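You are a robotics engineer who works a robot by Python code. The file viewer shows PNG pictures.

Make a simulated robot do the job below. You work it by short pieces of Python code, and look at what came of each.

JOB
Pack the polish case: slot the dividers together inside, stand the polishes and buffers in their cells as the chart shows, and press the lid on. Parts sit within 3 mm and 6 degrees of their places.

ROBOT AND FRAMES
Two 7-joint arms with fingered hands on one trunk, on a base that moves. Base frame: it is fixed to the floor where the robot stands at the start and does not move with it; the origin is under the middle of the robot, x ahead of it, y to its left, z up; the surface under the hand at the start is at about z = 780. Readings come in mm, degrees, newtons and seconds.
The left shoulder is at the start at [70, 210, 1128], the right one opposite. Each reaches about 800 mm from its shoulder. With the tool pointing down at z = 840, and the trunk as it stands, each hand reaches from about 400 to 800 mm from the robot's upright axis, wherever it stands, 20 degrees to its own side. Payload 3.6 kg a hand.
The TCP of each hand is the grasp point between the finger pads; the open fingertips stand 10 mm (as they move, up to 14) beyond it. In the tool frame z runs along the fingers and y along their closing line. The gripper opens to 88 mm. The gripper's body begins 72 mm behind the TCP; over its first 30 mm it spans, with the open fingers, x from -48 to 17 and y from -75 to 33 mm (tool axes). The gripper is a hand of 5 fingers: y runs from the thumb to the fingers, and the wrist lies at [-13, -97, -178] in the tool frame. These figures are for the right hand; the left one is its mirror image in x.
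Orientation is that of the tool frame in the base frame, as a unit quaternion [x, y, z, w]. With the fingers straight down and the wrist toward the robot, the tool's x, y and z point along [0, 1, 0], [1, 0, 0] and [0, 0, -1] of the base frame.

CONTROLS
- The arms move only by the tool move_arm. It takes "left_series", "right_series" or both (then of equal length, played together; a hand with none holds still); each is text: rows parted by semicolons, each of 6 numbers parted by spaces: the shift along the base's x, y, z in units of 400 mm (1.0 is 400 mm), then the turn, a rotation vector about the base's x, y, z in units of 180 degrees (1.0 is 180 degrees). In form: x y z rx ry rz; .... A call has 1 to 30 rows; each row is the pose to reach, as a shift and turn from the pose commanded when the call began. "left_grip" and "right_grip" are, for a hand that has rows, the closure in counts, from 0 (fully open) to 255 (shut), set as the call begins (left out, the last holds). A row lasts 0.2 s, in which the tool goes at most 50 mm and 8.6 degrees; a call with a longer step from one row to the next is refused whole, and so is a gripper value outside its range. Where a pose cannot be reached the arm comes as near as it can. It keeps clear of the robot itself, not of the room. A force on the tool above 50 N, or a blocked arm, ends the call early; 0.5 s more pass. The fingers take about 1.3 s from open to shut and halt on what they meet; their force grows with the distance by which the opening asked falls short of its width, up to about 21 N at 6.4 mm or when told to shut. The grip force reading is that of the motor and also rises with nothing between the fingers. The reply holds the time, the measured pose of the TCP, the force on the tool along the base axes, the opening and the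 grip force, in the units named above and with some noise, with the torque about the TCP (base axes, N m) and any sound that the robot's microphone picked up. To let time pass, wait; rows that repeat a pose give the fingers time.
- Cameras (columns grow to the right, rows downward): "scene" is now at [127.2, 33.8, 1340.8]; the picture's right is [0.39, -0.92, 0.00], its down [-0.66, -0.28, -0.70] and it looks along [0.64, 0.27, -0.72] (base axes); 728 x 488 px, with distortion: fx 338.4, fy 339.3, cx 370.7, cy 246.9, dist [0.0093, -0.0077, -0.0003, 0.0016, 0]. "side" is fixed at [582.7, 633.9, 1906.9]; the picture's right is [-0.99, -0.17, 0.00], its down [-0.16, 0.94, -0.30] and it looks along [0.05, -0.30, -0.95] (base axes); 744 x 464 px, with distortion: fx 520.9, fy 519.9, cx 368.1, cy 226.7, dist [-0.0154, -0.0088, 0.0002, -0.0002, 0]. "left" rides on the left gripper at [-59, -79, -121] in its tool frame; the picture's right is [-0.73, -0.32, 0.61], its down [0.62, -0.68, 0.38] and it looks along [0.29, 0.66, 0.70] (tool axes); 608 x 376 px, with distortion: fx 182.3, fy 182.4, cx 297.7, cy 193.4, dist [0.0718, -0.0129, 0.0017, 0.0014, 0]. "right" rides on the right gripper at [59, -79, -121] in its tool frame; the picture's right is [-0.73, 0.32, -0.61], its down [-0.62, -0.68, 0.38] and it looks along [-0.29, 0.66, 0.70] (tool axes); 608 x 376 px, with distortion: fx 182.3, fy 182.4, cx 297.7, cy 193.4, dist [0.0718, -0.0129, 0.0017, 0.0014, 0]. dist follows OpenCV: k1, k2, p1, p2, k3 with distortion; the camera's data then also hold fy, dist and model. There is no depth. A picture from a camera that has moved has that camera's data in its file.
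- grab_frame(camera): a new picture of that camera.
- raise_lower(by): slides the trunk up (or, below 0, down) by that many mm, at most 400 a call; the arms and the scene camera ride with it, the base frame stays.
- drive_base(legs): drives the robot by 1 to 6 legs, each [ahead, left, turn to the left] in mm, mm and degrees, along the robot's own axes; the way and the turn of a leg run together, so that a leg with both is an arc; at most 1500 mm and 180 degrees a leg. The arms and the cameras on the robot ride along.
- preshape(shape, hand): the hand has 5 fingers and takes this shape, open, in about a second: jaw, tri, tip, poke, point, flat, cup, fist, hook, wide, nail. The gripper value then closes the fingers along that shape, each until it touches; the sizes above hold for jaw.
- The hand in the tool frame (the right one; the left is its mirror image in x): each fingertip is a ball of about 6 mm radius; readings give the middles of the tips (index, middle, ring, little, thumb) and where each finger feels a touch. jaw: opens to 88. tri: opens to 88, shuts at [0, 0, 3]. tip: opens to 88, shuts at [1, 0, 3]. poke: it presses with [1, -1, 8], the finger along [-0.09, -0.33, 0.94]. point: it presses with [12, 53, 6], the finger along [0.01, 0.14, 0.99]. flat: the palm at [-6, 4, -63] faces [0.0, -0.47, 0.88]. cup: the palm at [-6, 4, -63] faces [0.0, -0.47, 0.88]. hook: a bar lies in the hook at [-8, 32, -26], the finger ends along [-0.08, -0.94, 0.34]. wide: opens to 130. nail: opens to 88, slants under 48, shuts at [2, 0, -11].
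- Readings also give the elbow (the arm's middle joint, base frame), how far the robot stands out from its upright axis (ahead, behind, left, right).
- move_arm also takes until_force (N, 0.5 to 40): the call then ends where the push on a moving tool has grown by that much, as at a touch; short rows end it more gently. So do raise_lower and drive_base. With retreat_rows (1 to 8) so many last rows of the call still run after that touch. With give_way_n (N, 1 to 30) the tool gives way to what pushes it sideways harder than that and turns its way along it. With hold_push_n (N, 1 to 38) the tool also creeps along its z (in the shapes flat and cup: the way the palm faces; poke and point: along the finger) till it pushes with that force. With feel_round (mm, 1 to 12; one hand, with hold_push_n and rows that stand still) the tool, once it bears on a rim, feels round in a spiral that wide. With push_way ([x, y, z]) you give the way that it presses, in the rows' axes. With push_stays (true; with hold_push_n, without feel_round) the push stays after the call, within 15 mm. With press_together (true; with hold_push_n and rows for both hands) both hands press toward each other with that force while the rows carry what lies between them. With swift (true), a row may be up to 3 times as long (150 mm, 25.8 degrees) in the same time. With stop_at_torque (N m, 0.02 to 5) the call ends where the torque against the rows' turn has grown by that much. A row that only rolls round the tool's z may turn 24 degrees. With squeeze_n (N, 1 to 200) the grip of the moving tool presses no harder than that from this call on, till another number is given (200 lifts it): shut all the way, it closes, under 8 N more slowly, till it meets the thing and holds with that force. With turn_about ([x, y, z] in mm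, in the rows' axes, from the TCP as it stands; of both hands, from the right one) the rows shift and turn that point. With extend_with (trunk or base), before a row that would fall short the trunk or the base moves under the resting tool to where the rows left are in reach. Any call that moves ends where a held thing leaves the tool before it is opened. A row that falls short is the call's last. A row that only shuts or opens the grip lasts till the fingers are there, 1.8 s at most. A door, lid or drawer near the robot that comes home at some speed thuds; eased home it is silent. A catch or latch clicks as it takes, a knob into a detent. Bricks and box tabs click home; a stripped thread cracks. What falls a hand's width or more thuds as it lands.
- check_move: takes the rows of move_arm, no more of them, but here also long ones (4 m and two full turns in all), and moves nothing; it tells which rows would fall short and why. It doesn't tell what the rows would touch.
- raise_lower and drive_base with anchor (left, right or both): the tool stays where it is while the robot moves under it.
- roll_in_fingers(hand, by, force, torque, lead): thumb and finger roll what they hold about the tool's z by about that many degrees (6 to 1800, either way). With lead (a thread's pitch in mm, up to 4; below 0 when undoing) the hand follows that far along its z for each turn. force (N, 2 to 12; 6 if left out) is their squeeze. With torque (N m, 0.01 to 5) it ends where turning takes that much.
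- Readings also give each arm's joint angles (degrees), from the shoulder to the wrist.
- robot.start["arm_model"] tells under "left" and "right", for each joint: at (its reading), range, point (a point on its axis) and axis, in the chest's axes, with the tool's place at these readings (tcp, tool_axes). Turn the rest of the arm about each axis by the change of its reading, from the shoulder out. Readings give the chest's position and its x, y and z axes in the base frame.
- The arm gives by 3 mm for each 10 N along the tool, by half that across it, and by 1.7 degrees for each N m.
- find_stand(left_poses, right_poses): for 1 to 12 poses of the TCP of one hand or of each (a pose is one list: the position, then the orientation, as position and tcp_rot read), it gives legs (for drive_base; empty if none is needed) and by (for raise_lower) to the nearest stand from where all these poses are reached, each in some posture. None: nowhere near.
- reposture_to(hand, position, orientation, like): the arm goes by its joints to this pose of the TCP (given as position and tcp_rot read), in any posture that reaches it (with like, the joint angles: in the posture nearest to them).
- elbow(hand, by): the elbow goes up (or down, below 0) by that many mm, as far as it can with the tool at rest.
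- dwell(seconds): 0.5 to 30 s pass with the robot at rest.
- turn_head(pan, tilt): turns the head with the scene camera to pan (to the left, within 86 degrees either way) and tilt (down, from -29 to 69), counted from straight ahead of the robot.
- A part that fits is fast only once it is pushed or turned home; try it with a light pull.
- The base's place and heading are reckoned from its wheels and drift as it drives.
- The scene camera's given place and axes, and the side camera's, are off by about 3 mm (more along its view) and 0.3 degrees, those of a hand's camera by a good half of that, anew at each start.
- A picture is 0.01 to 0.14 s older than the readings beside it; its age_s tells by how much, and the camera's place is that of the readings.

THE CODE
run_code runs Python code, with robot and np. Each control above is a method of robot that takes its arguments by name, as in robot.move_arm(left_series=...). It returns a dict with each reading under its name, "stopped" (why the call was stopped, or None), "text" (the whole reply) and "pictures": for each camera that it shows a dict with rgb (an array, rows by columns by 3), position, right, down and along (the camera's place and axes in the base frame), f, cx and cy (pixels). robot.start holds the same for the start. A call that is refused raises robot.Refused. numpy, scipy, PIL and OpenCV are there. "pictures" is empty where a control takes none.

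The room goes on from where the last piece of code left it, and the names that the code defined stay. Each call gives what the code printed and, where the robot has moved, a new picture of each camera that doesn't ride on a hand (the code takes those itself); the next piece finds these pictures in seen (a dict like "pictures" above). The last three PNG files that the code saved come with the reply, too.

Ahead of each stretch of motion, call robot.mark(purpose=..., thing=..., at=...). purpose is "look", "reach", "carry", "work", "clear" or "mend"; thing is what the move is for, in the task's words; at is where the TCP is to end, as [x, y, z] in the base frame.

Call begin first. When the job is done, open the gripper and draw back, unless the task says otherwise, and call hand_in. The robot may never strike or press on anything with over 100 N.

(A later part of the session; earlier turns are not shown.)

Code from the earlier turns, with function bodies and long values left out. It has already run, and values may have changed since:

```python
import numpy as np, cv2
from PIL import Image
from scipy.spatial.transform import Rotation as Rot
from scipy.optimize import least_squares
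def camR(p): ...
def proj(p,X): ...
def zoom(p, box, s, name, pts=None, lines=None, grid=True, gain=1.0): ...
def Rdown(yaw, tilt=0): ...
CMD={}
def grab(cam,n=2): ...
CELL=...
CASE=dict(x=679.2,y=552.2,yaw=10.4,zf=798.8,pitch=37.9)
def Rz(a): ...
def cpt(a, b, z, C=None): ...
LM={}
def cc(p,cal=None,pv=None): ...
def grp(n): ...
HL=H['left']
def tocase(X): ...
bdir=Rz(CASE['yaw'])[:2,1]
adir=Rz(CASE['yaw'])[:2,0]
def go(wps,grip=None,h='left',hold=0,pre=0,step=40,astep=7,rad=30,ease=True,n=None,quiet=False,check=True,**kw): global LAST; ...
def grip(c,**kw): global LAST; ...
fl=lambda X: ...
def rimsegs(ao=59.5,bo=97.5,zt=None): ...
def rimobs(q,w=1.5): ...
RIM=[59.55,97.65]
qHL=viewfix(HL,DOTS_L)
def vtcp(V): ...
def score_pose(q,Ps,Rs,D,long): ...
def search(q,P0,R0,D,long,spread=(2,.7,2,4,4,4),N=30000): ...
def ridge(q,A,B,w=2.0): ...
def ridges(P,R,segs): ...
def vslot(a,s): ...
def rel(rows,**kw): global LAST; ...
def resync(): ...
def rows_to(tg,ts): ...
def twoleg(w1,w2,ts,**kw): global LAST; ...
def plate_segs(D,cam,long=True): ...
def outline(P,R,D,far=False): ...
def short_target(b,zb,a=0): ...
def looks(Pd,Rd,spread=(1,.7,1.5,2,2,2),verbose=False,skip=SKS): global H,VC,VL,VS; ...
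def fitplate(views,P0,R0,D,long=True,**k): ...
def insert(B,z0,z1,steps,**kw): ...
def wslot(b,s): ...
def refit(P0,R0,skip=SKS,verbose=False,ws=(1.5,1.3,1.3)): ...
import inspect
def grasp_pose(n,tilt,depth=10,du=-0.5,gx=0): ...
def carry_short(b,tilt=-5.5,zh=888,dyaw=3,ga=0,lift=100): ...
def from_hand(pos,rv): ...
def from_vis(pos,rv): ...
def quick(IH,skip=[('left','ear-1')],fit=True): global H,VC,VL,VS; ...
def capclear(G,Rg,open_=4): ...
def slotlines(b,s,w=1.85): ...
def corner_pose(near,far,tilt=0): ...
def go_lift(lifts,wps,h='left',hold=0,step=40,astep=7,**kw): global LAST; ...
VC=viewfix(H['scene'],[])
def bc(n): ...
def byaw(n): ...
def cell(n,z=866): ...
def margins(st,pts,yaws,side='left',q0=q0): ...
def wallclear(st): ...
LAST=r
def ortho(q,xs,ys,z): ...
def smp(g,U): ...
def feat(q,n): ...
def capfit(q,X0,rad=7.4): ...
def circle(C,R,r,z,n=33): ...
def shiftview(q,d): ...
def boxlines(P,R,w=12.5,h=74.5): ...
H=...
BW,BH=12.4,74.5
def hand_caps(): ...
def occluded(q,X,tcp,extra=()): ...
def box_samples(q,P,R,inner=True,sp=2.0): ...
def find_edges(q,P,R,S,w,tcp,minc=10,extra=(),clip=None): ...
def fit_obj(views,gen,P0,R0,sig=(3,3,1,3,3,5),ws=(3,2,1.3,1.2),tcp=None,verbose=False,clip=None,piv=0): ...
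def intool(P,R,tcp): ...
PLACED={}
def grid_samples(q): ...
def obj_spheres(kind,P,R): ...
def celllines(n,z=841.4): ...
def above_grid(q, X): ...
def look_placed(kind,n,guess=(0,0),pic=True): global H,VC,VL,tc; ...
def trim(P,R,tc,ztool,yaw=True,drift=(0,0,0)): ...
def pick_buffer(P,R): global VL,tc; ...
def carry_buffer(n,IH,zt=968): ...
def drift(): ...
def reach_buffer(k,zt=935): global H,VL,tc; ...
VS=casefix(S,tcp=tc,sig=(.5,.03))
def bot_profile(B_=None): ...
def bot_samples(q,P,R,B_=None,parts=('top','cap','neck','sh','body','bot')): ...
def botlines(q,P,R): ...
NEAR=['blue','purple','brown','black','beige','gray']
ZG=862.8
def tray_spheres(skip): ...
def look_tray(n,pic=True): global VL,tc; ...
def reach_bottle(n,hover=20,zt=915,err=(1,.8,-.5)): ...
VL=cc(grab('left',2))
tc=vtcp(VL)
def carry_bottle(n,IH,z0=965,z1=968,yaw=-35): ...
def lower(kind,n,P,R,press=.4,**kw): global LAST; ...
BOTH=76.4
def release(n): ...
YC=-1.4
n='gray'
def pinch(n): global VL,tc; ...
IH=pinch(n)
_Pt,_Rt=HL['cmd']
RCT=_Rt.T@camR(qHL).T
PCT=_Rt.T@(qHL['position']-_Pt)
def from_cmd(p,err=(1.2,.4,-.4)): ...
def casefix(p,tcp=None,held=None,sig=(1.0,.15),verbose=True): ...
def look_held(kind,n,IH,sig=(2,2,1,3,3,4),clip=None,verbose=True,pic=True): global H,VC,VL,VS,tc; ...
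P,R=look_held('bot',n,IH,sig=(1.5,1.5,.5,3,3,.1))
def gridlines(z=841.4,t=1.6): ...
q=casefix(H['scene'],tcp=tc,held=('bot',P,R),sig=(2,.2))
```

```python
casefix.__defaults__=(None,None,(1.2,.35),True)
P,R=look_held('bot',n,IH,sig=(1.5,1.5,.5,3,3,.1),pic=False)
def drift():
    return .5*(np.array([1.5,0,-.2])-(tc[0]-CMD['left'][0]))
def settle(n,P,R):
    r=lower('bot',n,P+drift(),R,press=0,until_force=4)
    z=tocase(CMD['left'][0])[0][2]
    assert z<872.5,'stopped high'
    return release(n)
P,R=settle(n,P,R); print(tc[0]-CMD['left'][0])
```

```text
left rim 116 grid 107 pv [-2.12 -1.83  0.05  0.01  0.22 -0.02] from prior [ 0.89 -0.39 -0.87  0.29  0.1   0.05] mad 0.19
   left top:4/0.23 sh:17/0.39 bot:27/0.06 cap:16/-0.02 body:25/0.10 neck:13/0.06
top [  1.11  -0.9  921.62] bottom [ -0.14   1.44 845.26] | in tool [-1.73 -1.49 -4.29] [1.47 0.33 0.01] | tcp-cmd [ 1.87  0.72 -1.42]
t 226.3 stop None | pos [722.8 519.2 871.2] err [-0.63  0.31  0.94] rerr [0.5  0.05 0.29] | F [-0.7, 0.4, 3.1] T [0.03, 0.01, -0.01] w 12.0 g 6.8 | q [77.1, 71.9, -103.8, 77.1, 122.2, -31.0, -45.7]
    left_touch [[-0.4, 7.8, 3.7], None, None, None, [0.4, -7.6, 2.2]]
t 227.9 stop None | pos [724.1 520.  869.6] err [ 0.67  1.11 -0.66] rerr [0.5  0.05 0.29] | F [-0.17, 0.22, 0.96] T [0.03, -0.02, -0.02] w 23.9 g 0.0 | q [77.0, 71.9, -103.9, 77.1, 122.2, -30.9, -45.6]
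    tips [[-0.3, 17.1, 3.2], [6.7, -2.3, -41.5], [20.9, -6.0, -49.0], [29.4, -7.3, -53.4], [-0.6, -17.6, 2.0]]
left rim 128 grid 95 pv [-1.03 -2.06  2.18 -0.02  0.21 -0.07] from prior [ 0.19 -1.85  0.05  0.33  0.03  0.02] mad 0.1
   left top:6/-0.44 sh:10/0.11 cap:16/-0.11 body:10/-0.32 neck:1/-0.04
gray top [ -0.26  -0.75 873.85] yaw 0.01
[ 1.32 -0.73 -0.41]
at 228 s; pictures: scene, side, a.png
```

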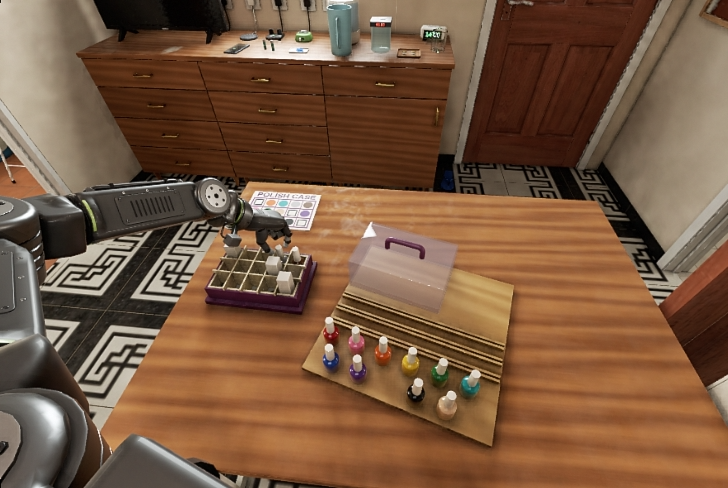

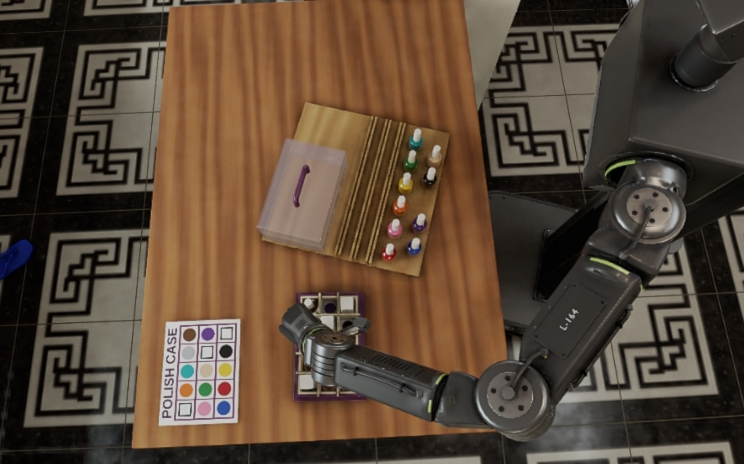

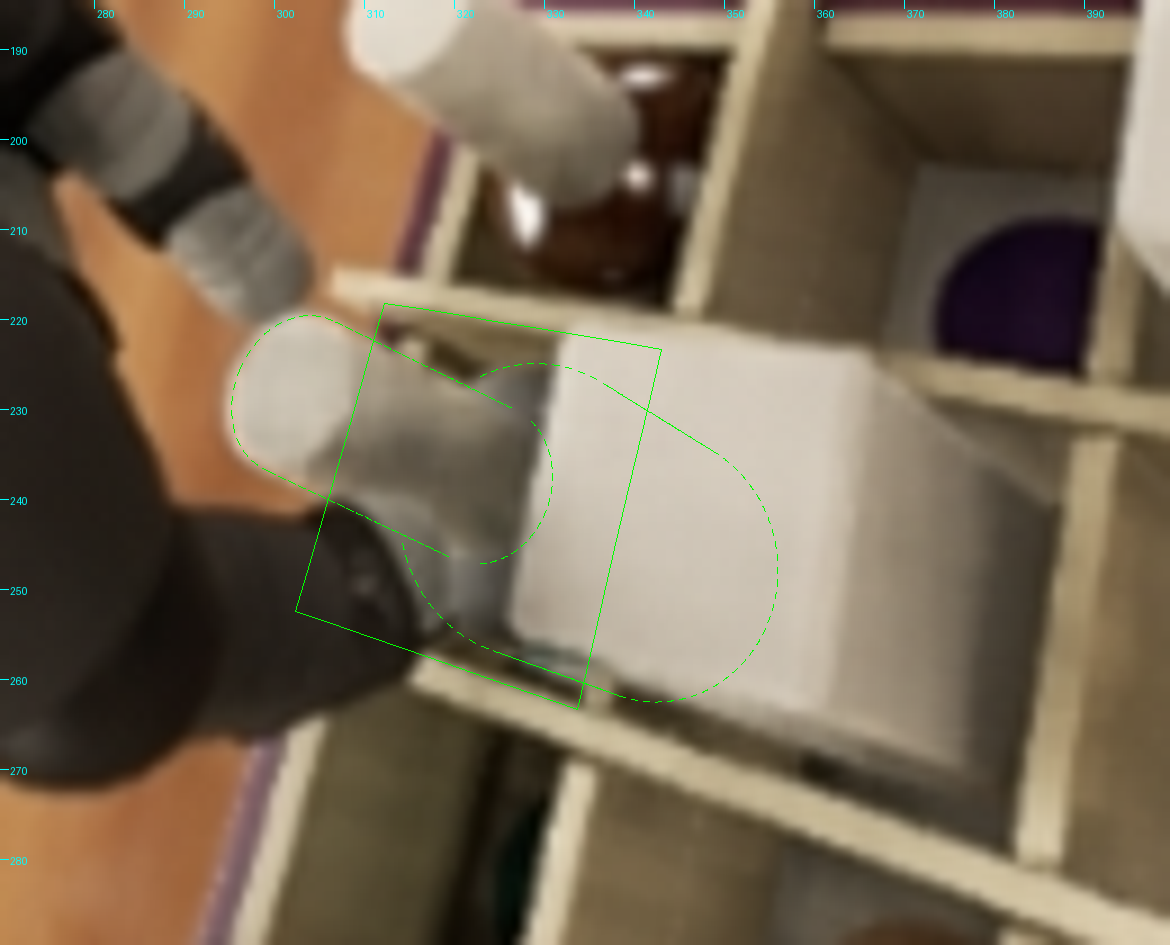

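```python
def drift(): return .6*(np.array([1.4,-.5,-.2])-(tc[0]-CMD['left'][0]))
def settle(n,P,R):
    r=lower('bot',n,P+drift(),R,press=-.5,until_force=4)
    assert CMD['left'][0][2]<873,'stopped high'
    return release(n)
def fetch(n,**k):
    global IH
    G,Rg=reach_bottle(n,hover=0,err=(1.6,.2,-.4))
    P,R=look_tray(n,pic=False); pt=intool(P,R,tc)[0]
    assert abs(pt[0])<2 and abs(pt[1]-YC)<2.2 and abs(pt[2]+4.5)<2,pt
    IH=pinch(n); return carry_bottle(n,IH,**k)
n='teal'; P,R=fetch(n,z1=972)
```

```text
17 every row is in reach
left fingertips at the last pose, as now bent (base frame): [[578.0, 52.0, 859.0], [571.0, 70.0, 904.0], [578.0, 82.0, 911.0], [584.0, 89.0, 916.0], [555.0, 77.0, 860.0]]
t 232.3 stop None | pos [566.3  63.4 862.6] err [-0.43  0.66 -0.6 ] rerr [0.36 0.02 0.09] | F [0.4, -0.6, 0.2] T [0.0, 0.01, -0.02] w 24.2 g 0.0 | q [73.4, 26.7, -105.1, 114.6, 32.7, -56.3, 64.3]
   left top:4/0.07 sh:13/-0.08 bot:10/0.17 cap:20/-0.03 body:33/-0.13 neck:14/-0.01
teal in tool [ 1.4  -1.45 -4.92] [-0.47 -0.51  0.22] | true tcp-cmd [ 0.6  -0.71 -0.84]
t 233.5 stop None | pos [566.4  63.4 862.6] err [-0.33  0.66 -0.6 ] rerr [0.36 0.02 0.09] | F [-0.04, -0.12, 0.44] T [0.01, 0.01, 0.02] w 11.8 g 7.2 | q [73.4, 26.7, -105.1, 114.6, 32.7, -56.3, 64.3]
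    left_touch [[0.5, 6.8, 4.0], None, None, None, [0.9, -7.2, 1.8]]
    tips [[-1.2, 9.9, 2.6], [6.9, -3.1, -42.2], [20.8, -6.1, -48.6], [30.8, -7.3, -53.8], [-0.5, -12.5, 2.1]]
pinched (array([ 0.62, -1.22, -4.57]), array([-0.42,  0.  ,  0.  ]))
t 239.2 stop None | pos [717.9 555.5 919. ] err [0.96 2.21 0.09] rerr [0.31 0.16 0.18] | F [0.11, -0.16, -0.53] T [-0.04, 0.01, -0.01] w 9.5 g 3.0 | q [80.1, 76.0, -99.1, 76.5, 118.3, -41.0, -44.5]
    left_touch [[0.3, 8.1, 4.0], None, None, None, [2.7, -8.4, 3.1]]
[[-0.2, 10.9, 3.8], [6.9, -1.6, -45.2], [21.8, -5.0, -51.8], [30.1, -6.3, -57.2], [0.0, -11.8, 2.0]] [[0.3, 8.1, 4.0], None, None, None, [2.7, -8.4, 3.1]]
left rim 128 grid 128 pv [-0.33 -1.02  0.35 -0.02  0.18 -0.01] from prior [ 1.06  0.06  0.57  0.28  0.07 -0.09] mad 0.1
   left top:1/0.17 sh:14/0.51 bot:28/-0.03 cap:20/-0.00 body:34/-0.00 neck:16/0.06
top [  3.22  -0.64 923.46] bottom [  0.96   1.88 847.13] | in tool [ 1.7  -0.92 -4.47] [ 2.13 -0.12 -0.  ] | tcp-cmd [2.12 0.89 0.07]
at 239 s; pictures: scene, side, a.png, b.png
```

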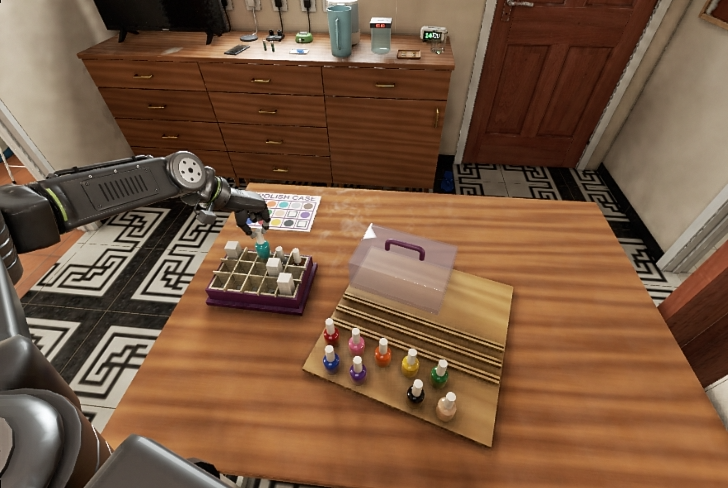

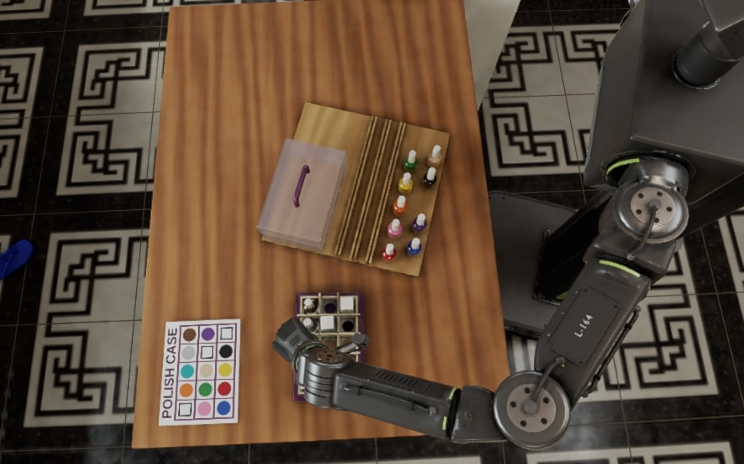

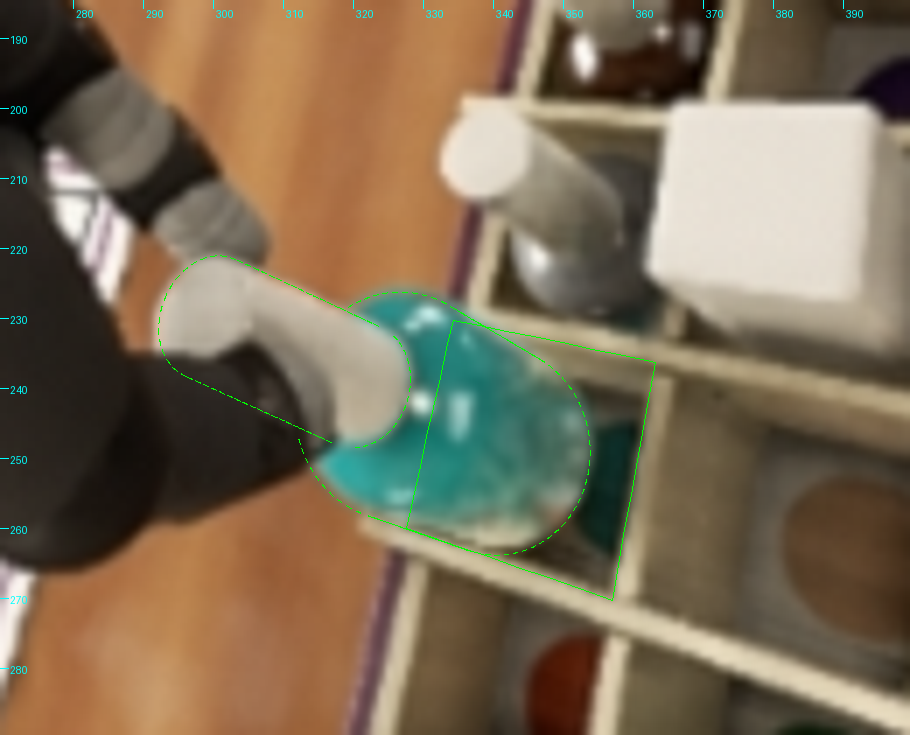

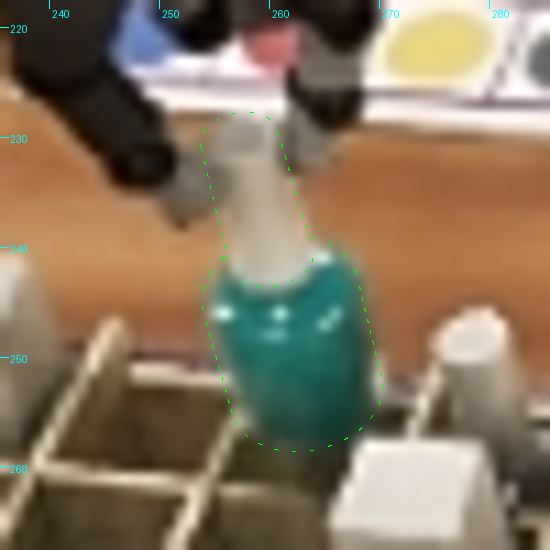

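```python
P,R=settle(n,P,R); print(tc[0]-CMD['left'][0])
```

```text
t 241.8 stop None | pos [714.4 556.4 869.8] err [ 0.15  2.34 -0.04] rerr [0.3  0.19 0.18] | F [0.9, -0.3, -0.6] T [-0.01, 0.01, 0.02] w 10.8 g 3.2 | q [70.3, 73.9, -96.8, 72.6, 128.2, -33.8, -55.7]
    left_touch [[0.9, 6.6, 3.4], None, None, None, [1.3, -8.1, 2.4]]
t 243.4 stop None | pos [714.4 556.2 869.8] err [ 0.15  2.14 -0.04] rerr [0.3  0.19 0.18] | F [0.14, 0.0, 0.16] T [0.01, -0.01, 0.0] w 22.3 g 0.1 | q [70.3, 73.9, -96.9, 72.7, 128.1, -33.8, -55.7]
    tips [[0.4, 16.7, 3.7], [7.2, -4.1, -39.4], [21.5, -6.3, -47.5], [31.1, -7.2, -52.5], [0.0, -18.5, 2.6]]
left rim 131 grid 114 pv [-0.68 -2.87  1.16  0.04  0.27 -0.02] from prior [ 0.29 -0.49  0.2   0.34  0.1  -0.06] mad 0.11
   left top:6/-0.27 sh:10/0.73 cap:18/-0.15 body:13/-0.13 neck:10/0.01
teal top [  0.74  -1.38 873.82] yaw 0.02
[ 1.29  0.5  -0.37]
at 243 s; pictures: scene, side, a.png
```

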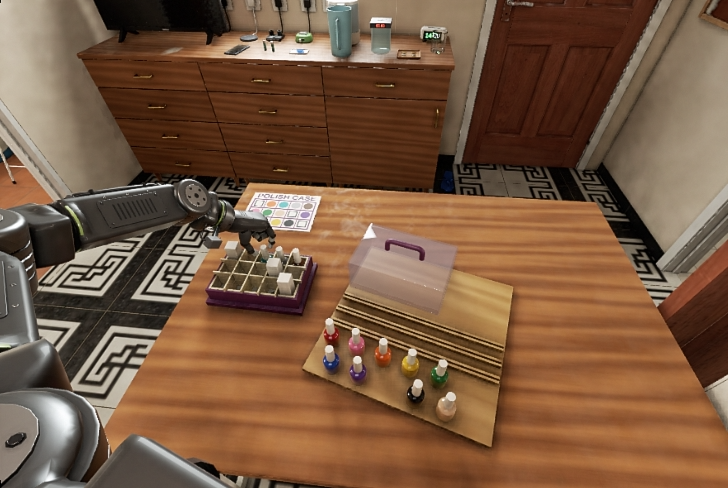

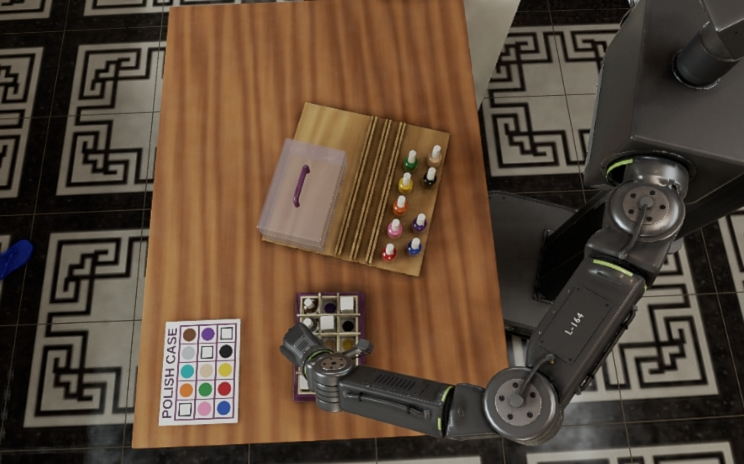

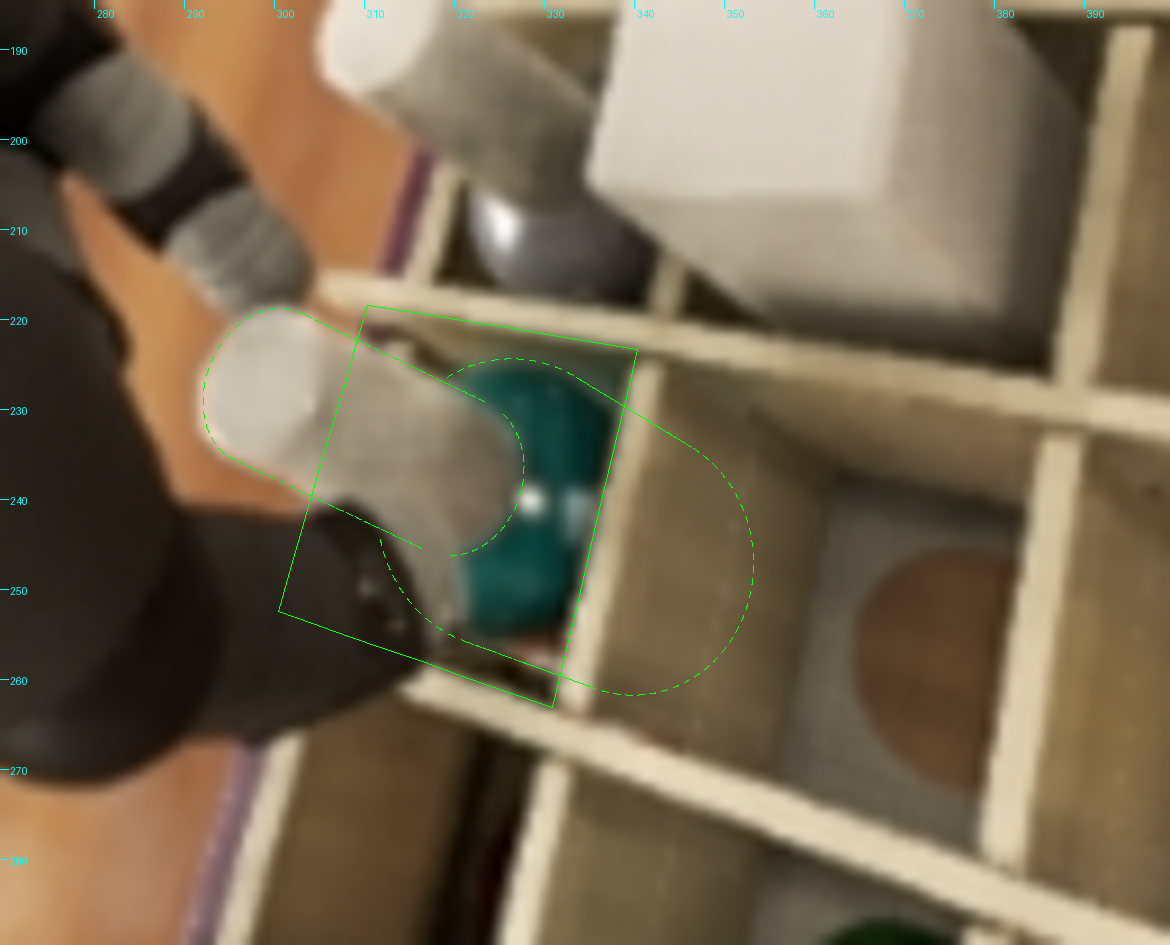

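```python
def carry_bottle(n,IH,z0=965,z1=972,yaw=-35):
    p0,R0=CMD['left']; Rh=Rdown(yaw,-1.5); Ri=Rot.from_rotvec(np.radians(IH[1])).as_matrix()
    T=cell(n,846.8)-Rh@(np.array(IH[0])+Ri@[0,0,BOTH])-[1.6,.8,-.6]
    robot.mark(purpose='carry',thing=n+' polish',at=fl(cell(n,869)))
    r=go_lift([4],[(np.r_[p0[:2],z0],R0,22),(np.r_[T[:2],z1],Rh,22),(T,Rh)],hold=2,step=40); print(r['left_fingertips'][::4],r['left_touch'][::4])
    return look_held('bot',n,IH,sig=(1.5,1.5,.5,3,3,.1))
def fetch(n,**k):
    global IH
    G,Rg=reach_bottle(n,hover=19,err=(1.3,0,-.5))
    P,R=look_tray(n,pic=False); pt=intool(P,R,tc)[0]
    assert abs(pt[0])<3 and abs(pt[1]-YC)<3 and abs(pt[2]-14.5)<2.5,pt
    G,Rg=trim(P,R,tc,-4.8,yaw=False); G=G+.3*Rg[:,0]
    go([(G,Rg)],n=3,quiet=True)
    P,R=look_tray(n,pic=False); pt=intool(P,R,tc)[0]
    assert abs(pt[0])<1.6 and abs(pt[1]-YC)<2,pt
    IH=pinch(n); return carry_bottle(n,IH,**k)
def settle(n,P,R):
    r=lower('bot',n,P+drift()+.9*CMD['left'][1][:,1]*[1,1,0],R,press=-.3,until_force=4)
    assert CMD['left'][0][2]<873,'stopped high'
    return release(n)
n='orange'; P,R=fetch(n)
```

```text
14 every row is in reach
left fingertips at the last pose, as now bent (base frame): [[590.0, 216.0, 859.0], [582.0, 237.0, 902.0], [590.0, 247.0, 909.0], [597.0, 254.0, 915.0], [567.0, 242.0, 859.0]]
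t 247.2 stop None | pos [578.8 228.9 882.8] err [-0.15  1.76  0.5 ] rerr [ 0.32  0.12 -0.06] | F [-0.4, -0.2, 0.2] T [-0.02, 0.0, 0.02] w 22.3 g 0.1 | q [77.3, 59.4, -106.7, 127.1, 41.3, -42.6, 44.1]
   left top:7/-0.09 sh:18/0.01 bot:19/0.27 cap:24/-0.01 body:36/-0.20 neck:14/-0.13
orange in tool [ 0.01 -1.08 14.21] [-0.31 -0.34 -0.08] | true tcp-cmd [ 1.06  0.11 -0.8 ]
   left top:6/-0.08 sh:12/-0.00 bot:11/0.19 cap:20/-0.00 body:36/-0.01 neck:13/0.07
orange in tool [-1.14 -1.97 -5.06] [-0.29 -0.39 -0.  ] | true tcp-cmd [ 2.07  0.29 -1.05]
t 249.6 stop None | pos [580.4 228.5 861.7] err [ 0.99  1.27 -1.59] rerr [ 0.32  0.12 -0.06] | F [0.17, -0.03, 0.13] T [0.0, 0.01, 0.05] w 10.3 g 7.1 | q [74.3, 58.4, -106.8, 124.8, 38.1, -41.1, 45.0]
    left_touch [[-1.0, 7.1, 3.9], None, None, None, [0.0, -7.6, 2.5]]
    tips [[-0.8, 11.7, 4.2], [7.0, -2.6, -44.2], [21.4, -5.7, -50.7], [30.0, -6.5, -56.2], [0.2, -12.1, 2.6]]
pinched (array([-1.25, -0.91, -4.81]), array([ 0.26, -0.17, -0.  ]))
t 254.3 stop None | pos [709.3 595.5 919.6] err [0.26 2.01 0.59] rerr [0.36 0.2  0.54] | F [0.02, -0.08, -0.46] T [0.02, 0.01, 0.04] w 9.4 g 7.2 | q [76.0, 78.1, -94.5, 71.0, 125.1, -44.2, -54.4]
    left_touch [[-1.2, 6.8, 4.1], None, None, None, [-0.9, -8.3, 3.4]]
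[[-0.8, 11.7, 4.2], [0.2, -12.1, 2.6]] [[-1.2, 6.8, 4.1], [-0.9, -8.3, 3.4]]
left rim 168 grid 123 pv [-0.46 -0.55  0.45 -0.03  0.11  0.01] from prior [ 0.52 -0.37  0.27  0.26  0.16  0.2 ] mad 0.1
   left top:4/-0.30 sh:13/0.34 bot:29/-0.01 cap:20/0.06 body:28/0.16 neck:16/-0.02
top [  0.41   0.41 923.19] bottom [ -0.48   1.78 846.8 ] | in tool [-0.86 -0.4  -4.59] [2.23 0.07 0.  ] | tcp-cmd [ 1.38  0.94 -0.4 ]
at 254 s; pictures: scene, side, a.png, b.png
```

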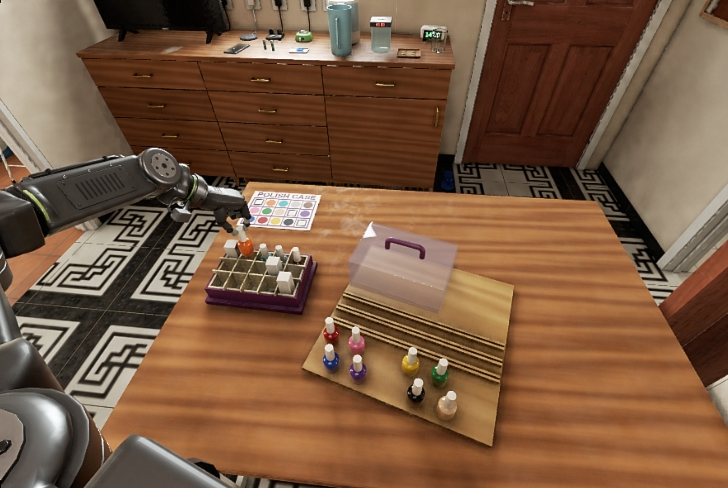

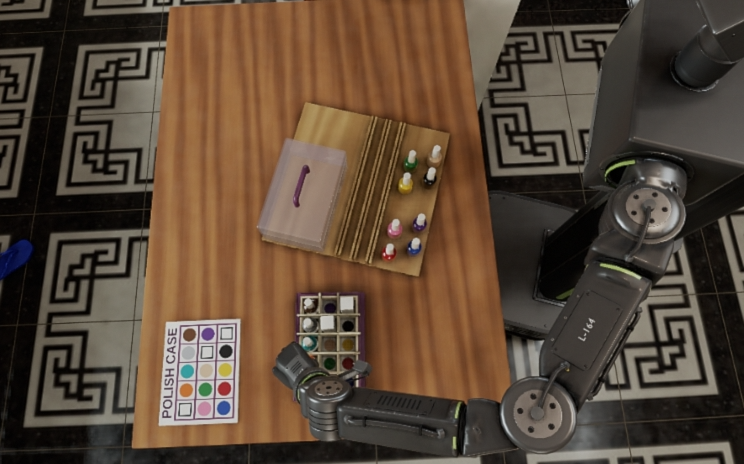

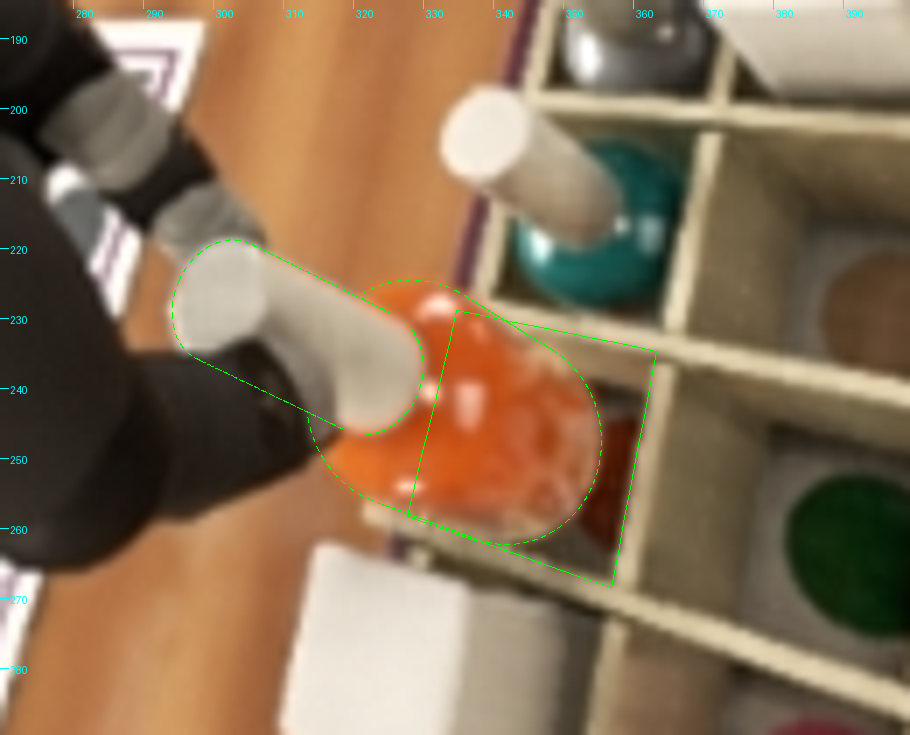

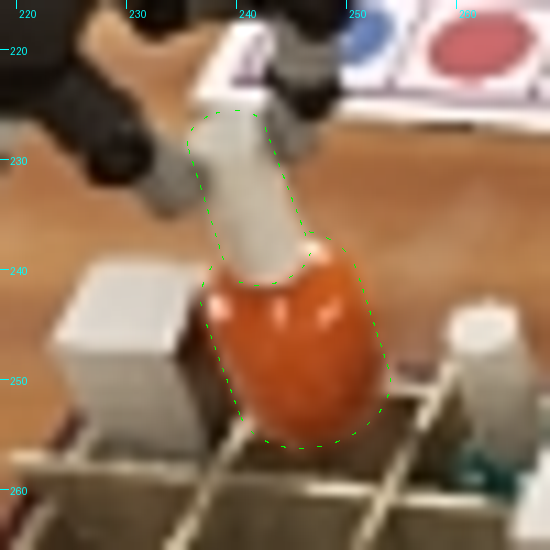

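```python
def release(n,c=197):
    robot.mark(purpose='clear',thing=n+' polish',at=fl(CMD['left'][0]))
    r=grip(c); return look_placed('bot',n)
P,R=settle(n,P,R); print(tc[0]-CMD['left'][0]); Image.open('a.png').save('c.png')
def reach_bottle(n,hover=0,zt=915,err=(1.5,0,-.7)):
    Rg=Rdown(-60 if n in NEAR else -48); G=np.r_[LM[n][:2],ZG]-YC*Rg[:,1]-np.array(err); p0,R0=CMD['left']
    wp=[(np.r_[p0[:2],zt+5],R0,25),(np.r_[G[:2],zt+10],Rg,25),(G,Rg)]
    robot.mark(purpose='reach',thing=n+' polish',at=fl(G))
    # keep the narrow opening while rising between the neighbours; it is wide enough for the next cap
    r=go_lift([4],wp,astep=7.5,step=42); return G,Rg
def fetch(n,**k):
    global IH
    G,Rg=reach_bottle(n)
    P,R=look_tray(n,pic=False); pt=intool(P,R,tc)[0]
    assert abs(pt[0])<1.6 and abs(pt[1]-YC)<2.2 and abs(pt[2]+4.5)<2,pt
    IH=pinch(n); return carry_bottle(n,IH,**k)
print(LAST['left_fingertips'])
```

```text
t 256.9 stop None | pos [707.3 595.7 869.6] err [-0.73  1.38 -0.11] rerr [0.34 0.05 0.44] | F [0.1, 0.1, 0.5] T [-0.03, 0.0, -0.01] w 10.4 g 6.6 | q [67.1, 74.8, -92.8, 66.2, 134.1, -39.0, -64.3]
    left_touch [[-1.6, 7.6, 3.3], None, None, None, [-0.8, -7.5, 3.6]]
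t 258.5 stop None | pos [707.  595.8 869.8] err [-1.03  1.48  0.09] rerr [0.34 0.05 0.44] | F [0.06, -0.04, -0.07] T [0.02, -0.01, 0.0] w 19.5 g 0.0 | q [67.1, 74.9, -92.8, 66.2, 134.0, -39.0, -64.3]
    tips [[-0.7, 15.4, 3.9], [6.9, -3.1, -41.3], [21.3, -6.0, -50.3], [31.7, -6.1, -53.5], [-0.1, -17.3, 3.2]]
left rim 175 grid 120 pv [ 0.09 -1.81  1.28 -0.01  0.21 -0.06] from prior [ 0.03 -1.8   0.37  0.44  0.05  0.14] mad 0.1
   left top:7/-0.30 sh:11/0.50 cap:17/0.00 body:2/0.60 neck:13/0.00
orange top [ -1.57  -0.25 873.74] yaw 0.01
[ 1.13 -0.23 -0.11]
[[-0.7, 15.4, 3.9], [6.9, -3.1, -41.3], [21.3, -6.0, -50.3], [31.7, -6.1, -53.5], [-0.1, -17.3, 3.2]]
at 258 s; pictures: scene, side, a.png, c.png
```

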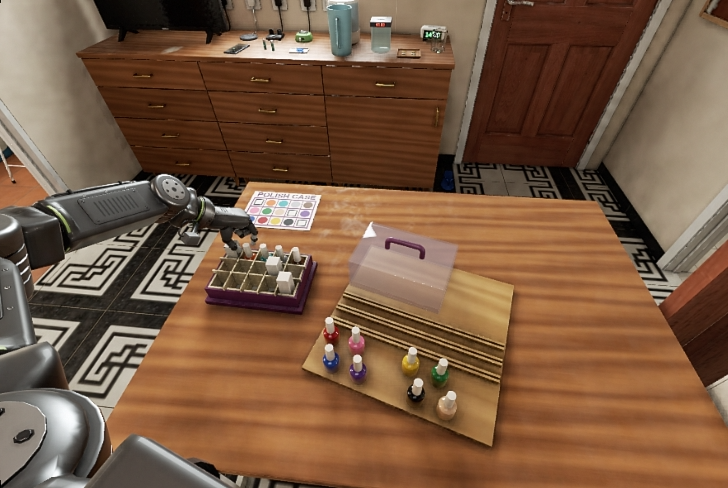

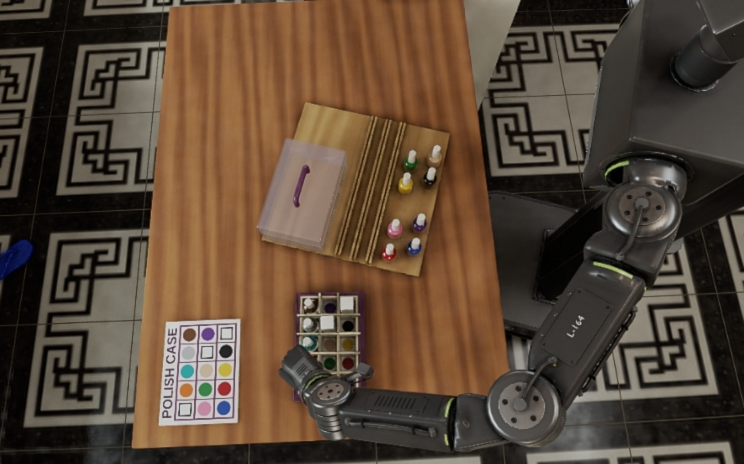

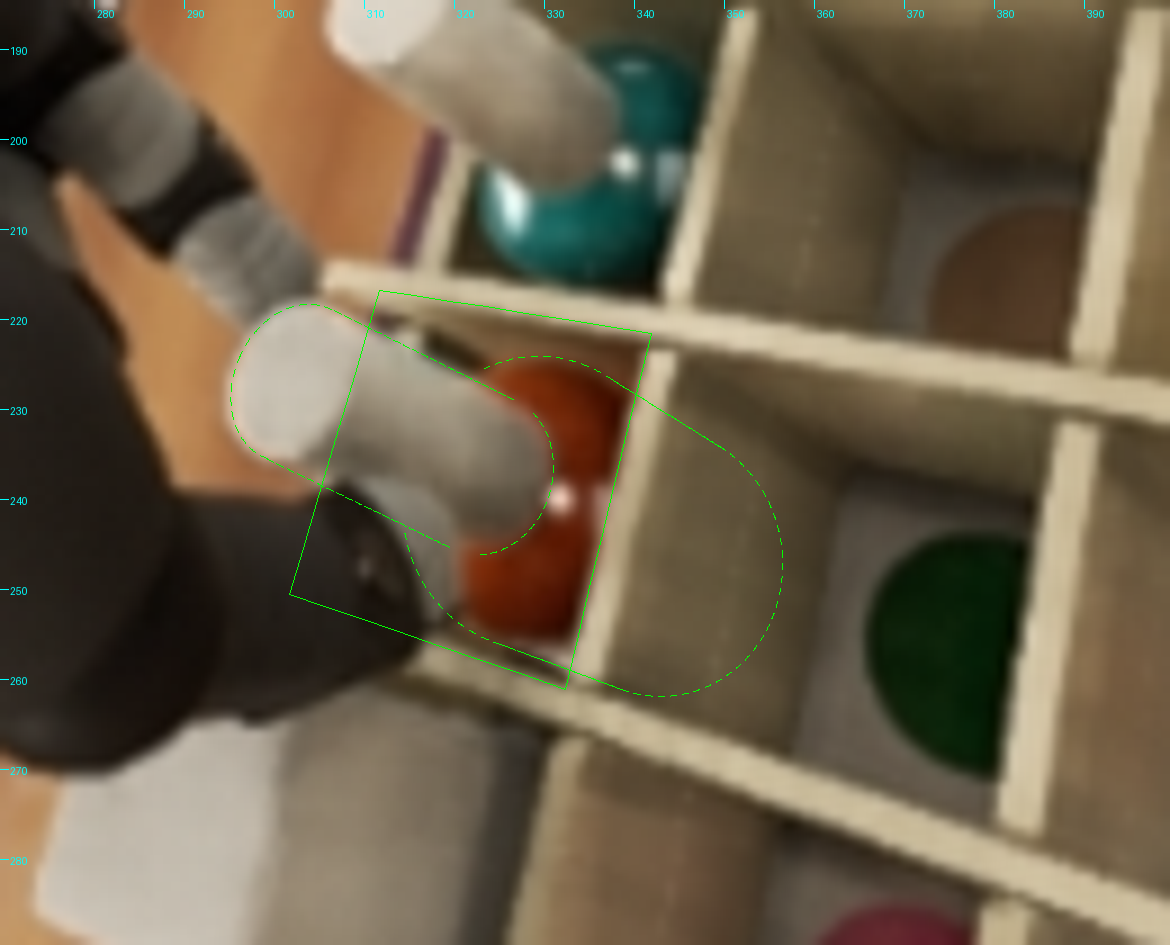

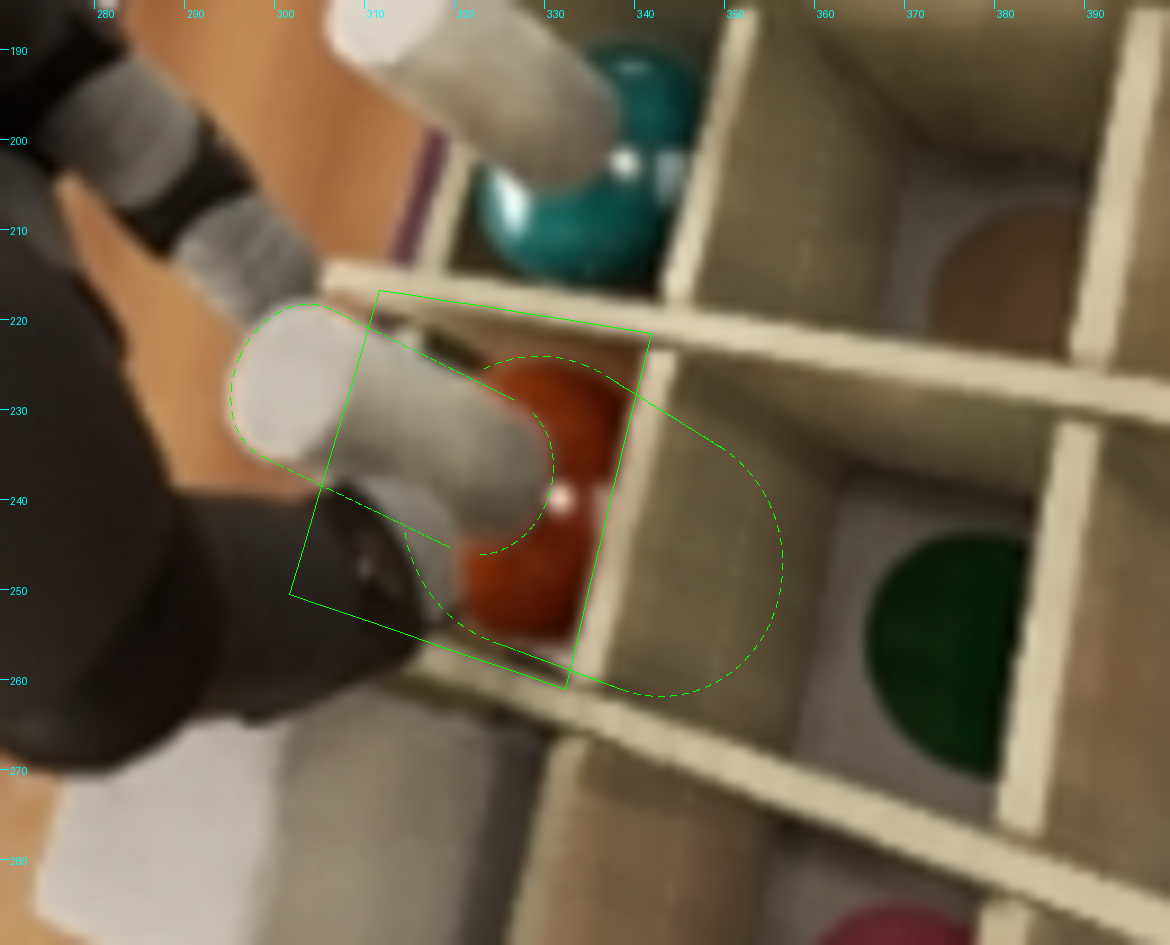

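```python
def reach_bottle(n,zt=915,err=(1.5,0,-.7),c=185):
    Rg=Rdown(-60 if n in NEAR else -48); G=np.r_[LM[n][:2],ZG]-YC*Rg[:,1]-np.array(err); p0,R0=CMD['left']
    wp=[(np.r_[p0[:2],zt+5],R0,25),(np.r_[G[:2],zt+10],Rg,25),(G,Rg)]
    robot.mark(purpose='reach',thing=n+' polish',at=fl(G))
    r=go(wp,grip=c,astep=7.5,step=42); return G,Rg
def settle(n,P,R,c=188):
    r=lower('bot',n,P+drift()-.7*bdir+.1*adir,R,press=-.2,until_force=4)
    assert CMD['left'][0][2]<873,'stopped high'
    return release(n,c)
p0,R0=CMD['left']; robot.mark(purpose='clear',thing='orange polish',at=fl(p0+[0,0,20])); go([(p0+[0,0,20],R0)],n=2,quiet=True)
n='purple'; P,R=fetch(n)
```

```text
t 263.1 stop None | pos [531.6 262.6 862.8] err [ 0.91  2.49 -0.7 ] rerr [0.27 0.31 0.49] | F [-0.4, 0.4, -0.5] T [-0.01, 0.0, 0.01] w 22.5 g 0.0 | q [65.0, 69.3, -100.1, 130.4, 47.3, -35.9, 20.8]
   left top:6/-0.57 sh:11/0.52 bot:22/-0.01 cap:20/-0.08 body:32/0.08 neck:15/0.07
purple in tool [ 0.08 -0.96 -4.19] [-0.3  -0.01  0.27] | true tcp-cmd [ 1.21  0.36 -0.39]
t 264.5 stop None | pos [531.3 262.9 863.2] err [ 0.61  2.79 -0.3 ] rerr [0.3  0.2  0.38] | F [0.26, 0.14, -0.05] T [-0.04, -0.01, -0.01] w 11.9 g 7.2 | q [65.0, 69.4, -100.1, 130.6, 47.3, -36.0, 20.7]
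    left_touch [[-0.1, 6.9, 2.5], None, None, None, [0.2, -8.1, 2.0]]
    tips [[-1.1, 10.1, 3.3], [6.9, -2.9, -44.0], [20.9, -6.0, -50.7], [30.3, -6.4, -55.2], [-0.1, -12.1, 1.6]]
pinched (array([ 0.72, -0.56, -4.29]), array([ 0.29, -0.76, -0.  ]))
t 268.6 stop None | pos [689.1 475.3 918.2] err [-2.08  1.55 -1.31] rerr [ 0.21 -0.01  0.03] | F [0.09, -0.19, -0.53] T [0.0, -0.01, 0.03] w 11.6 g 6.9 | q [70.4, 79.8, -88.3, 97.0, 96.4, -35.8, -19.2]
    left_touch [[-0.8, 6.9, 2.8], None, None, None, [0.0, -8.3, 2.0]]
[[-1.1, 10.1, 3.3], [-1.0, -12.0, 2.3]] [[-0.8, 6.9, 2.8], [0.0, -8.3, 2.0]]
left rim 74 grid 82 pv [-0.28 -0.93  1.37 -0.12  0.23 -0.02] from prior [-1.04  0.09 -0.11  0.09  0.01 -0.22] mad 0.1
   left top:3/-0.11 sh:15/-0.19 bot:28/-0.01 cap:17/0.00 body:33/0.01 neck:14/-0.09
top [ -1.64   0.27 923.38] bottom [ -1.63  -0.78 846.99] | in tool [-0.01 -0.73 -4.42] [ 0.69 -0.67 -0.  ] | tcp-cmd [ 0.14  0.3  -0.53]
at 269 s; pictures: scene, side, a.png, b.png
```

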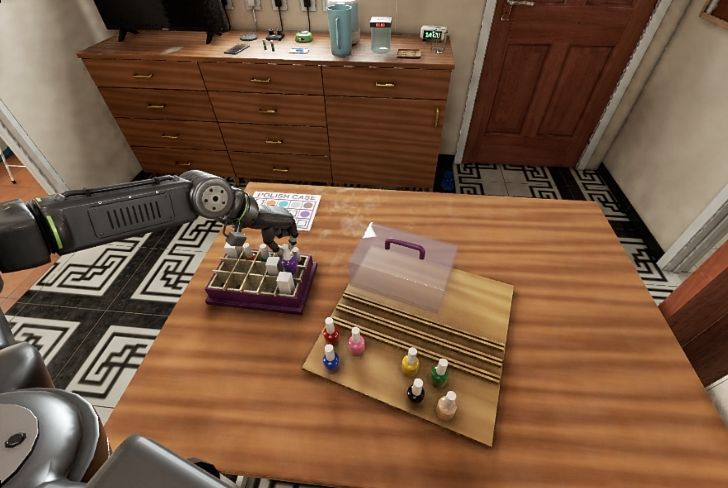

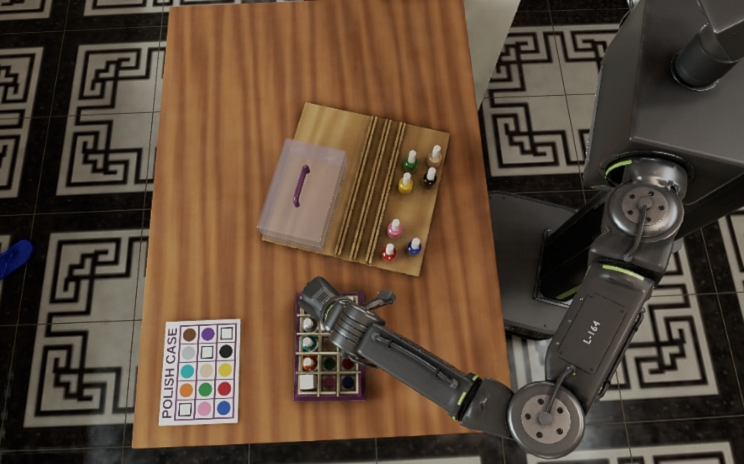

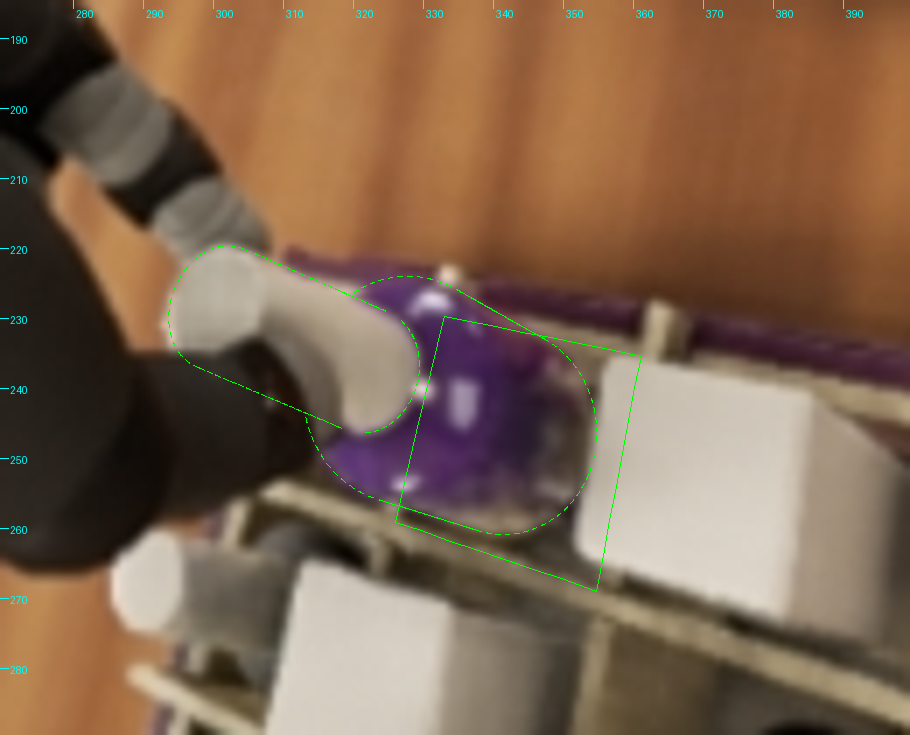

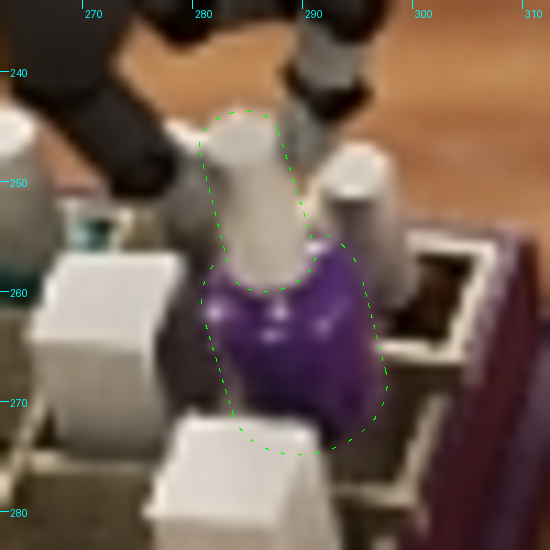

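```python
P,R=settle(n,P-[.3,0,0],R,c=195); print(tc[0]-CMD['left'][0]); Image.open('a.png').save('c.png')
p0,R0=CMD['left']; robot.mark(purpose='clear',thing='purple polish',at=fl(p0+[0,0,20])); go([(p0+[0,0,20],R0)],n=2,quiet=True)
n='beige'; P,R=fetch(n)
```

```text
Traceback (most recent call last):
  File "code148", line 1, in <module>
    P,R=settle(n,P-[.3,0,0],R,c=195); print(tc[0]-CMD['left'][0]); Image.open('a.png').save('c.png')
        ~~~~~~^^^^^^^^^^^^^^^^^^^^^^
  File "code147", line 7, in settle
    r=lower('bot',n,P+drift()-.7*bdir+.1*adir,R,press=-.2,until_force=4)
                    ~~~~~~~~~^~~~~~~~
ValueError: operands could not be broadcast together with shapes (3,) (2,)
at 269 s; pictures: none, as the robot has not moved
```

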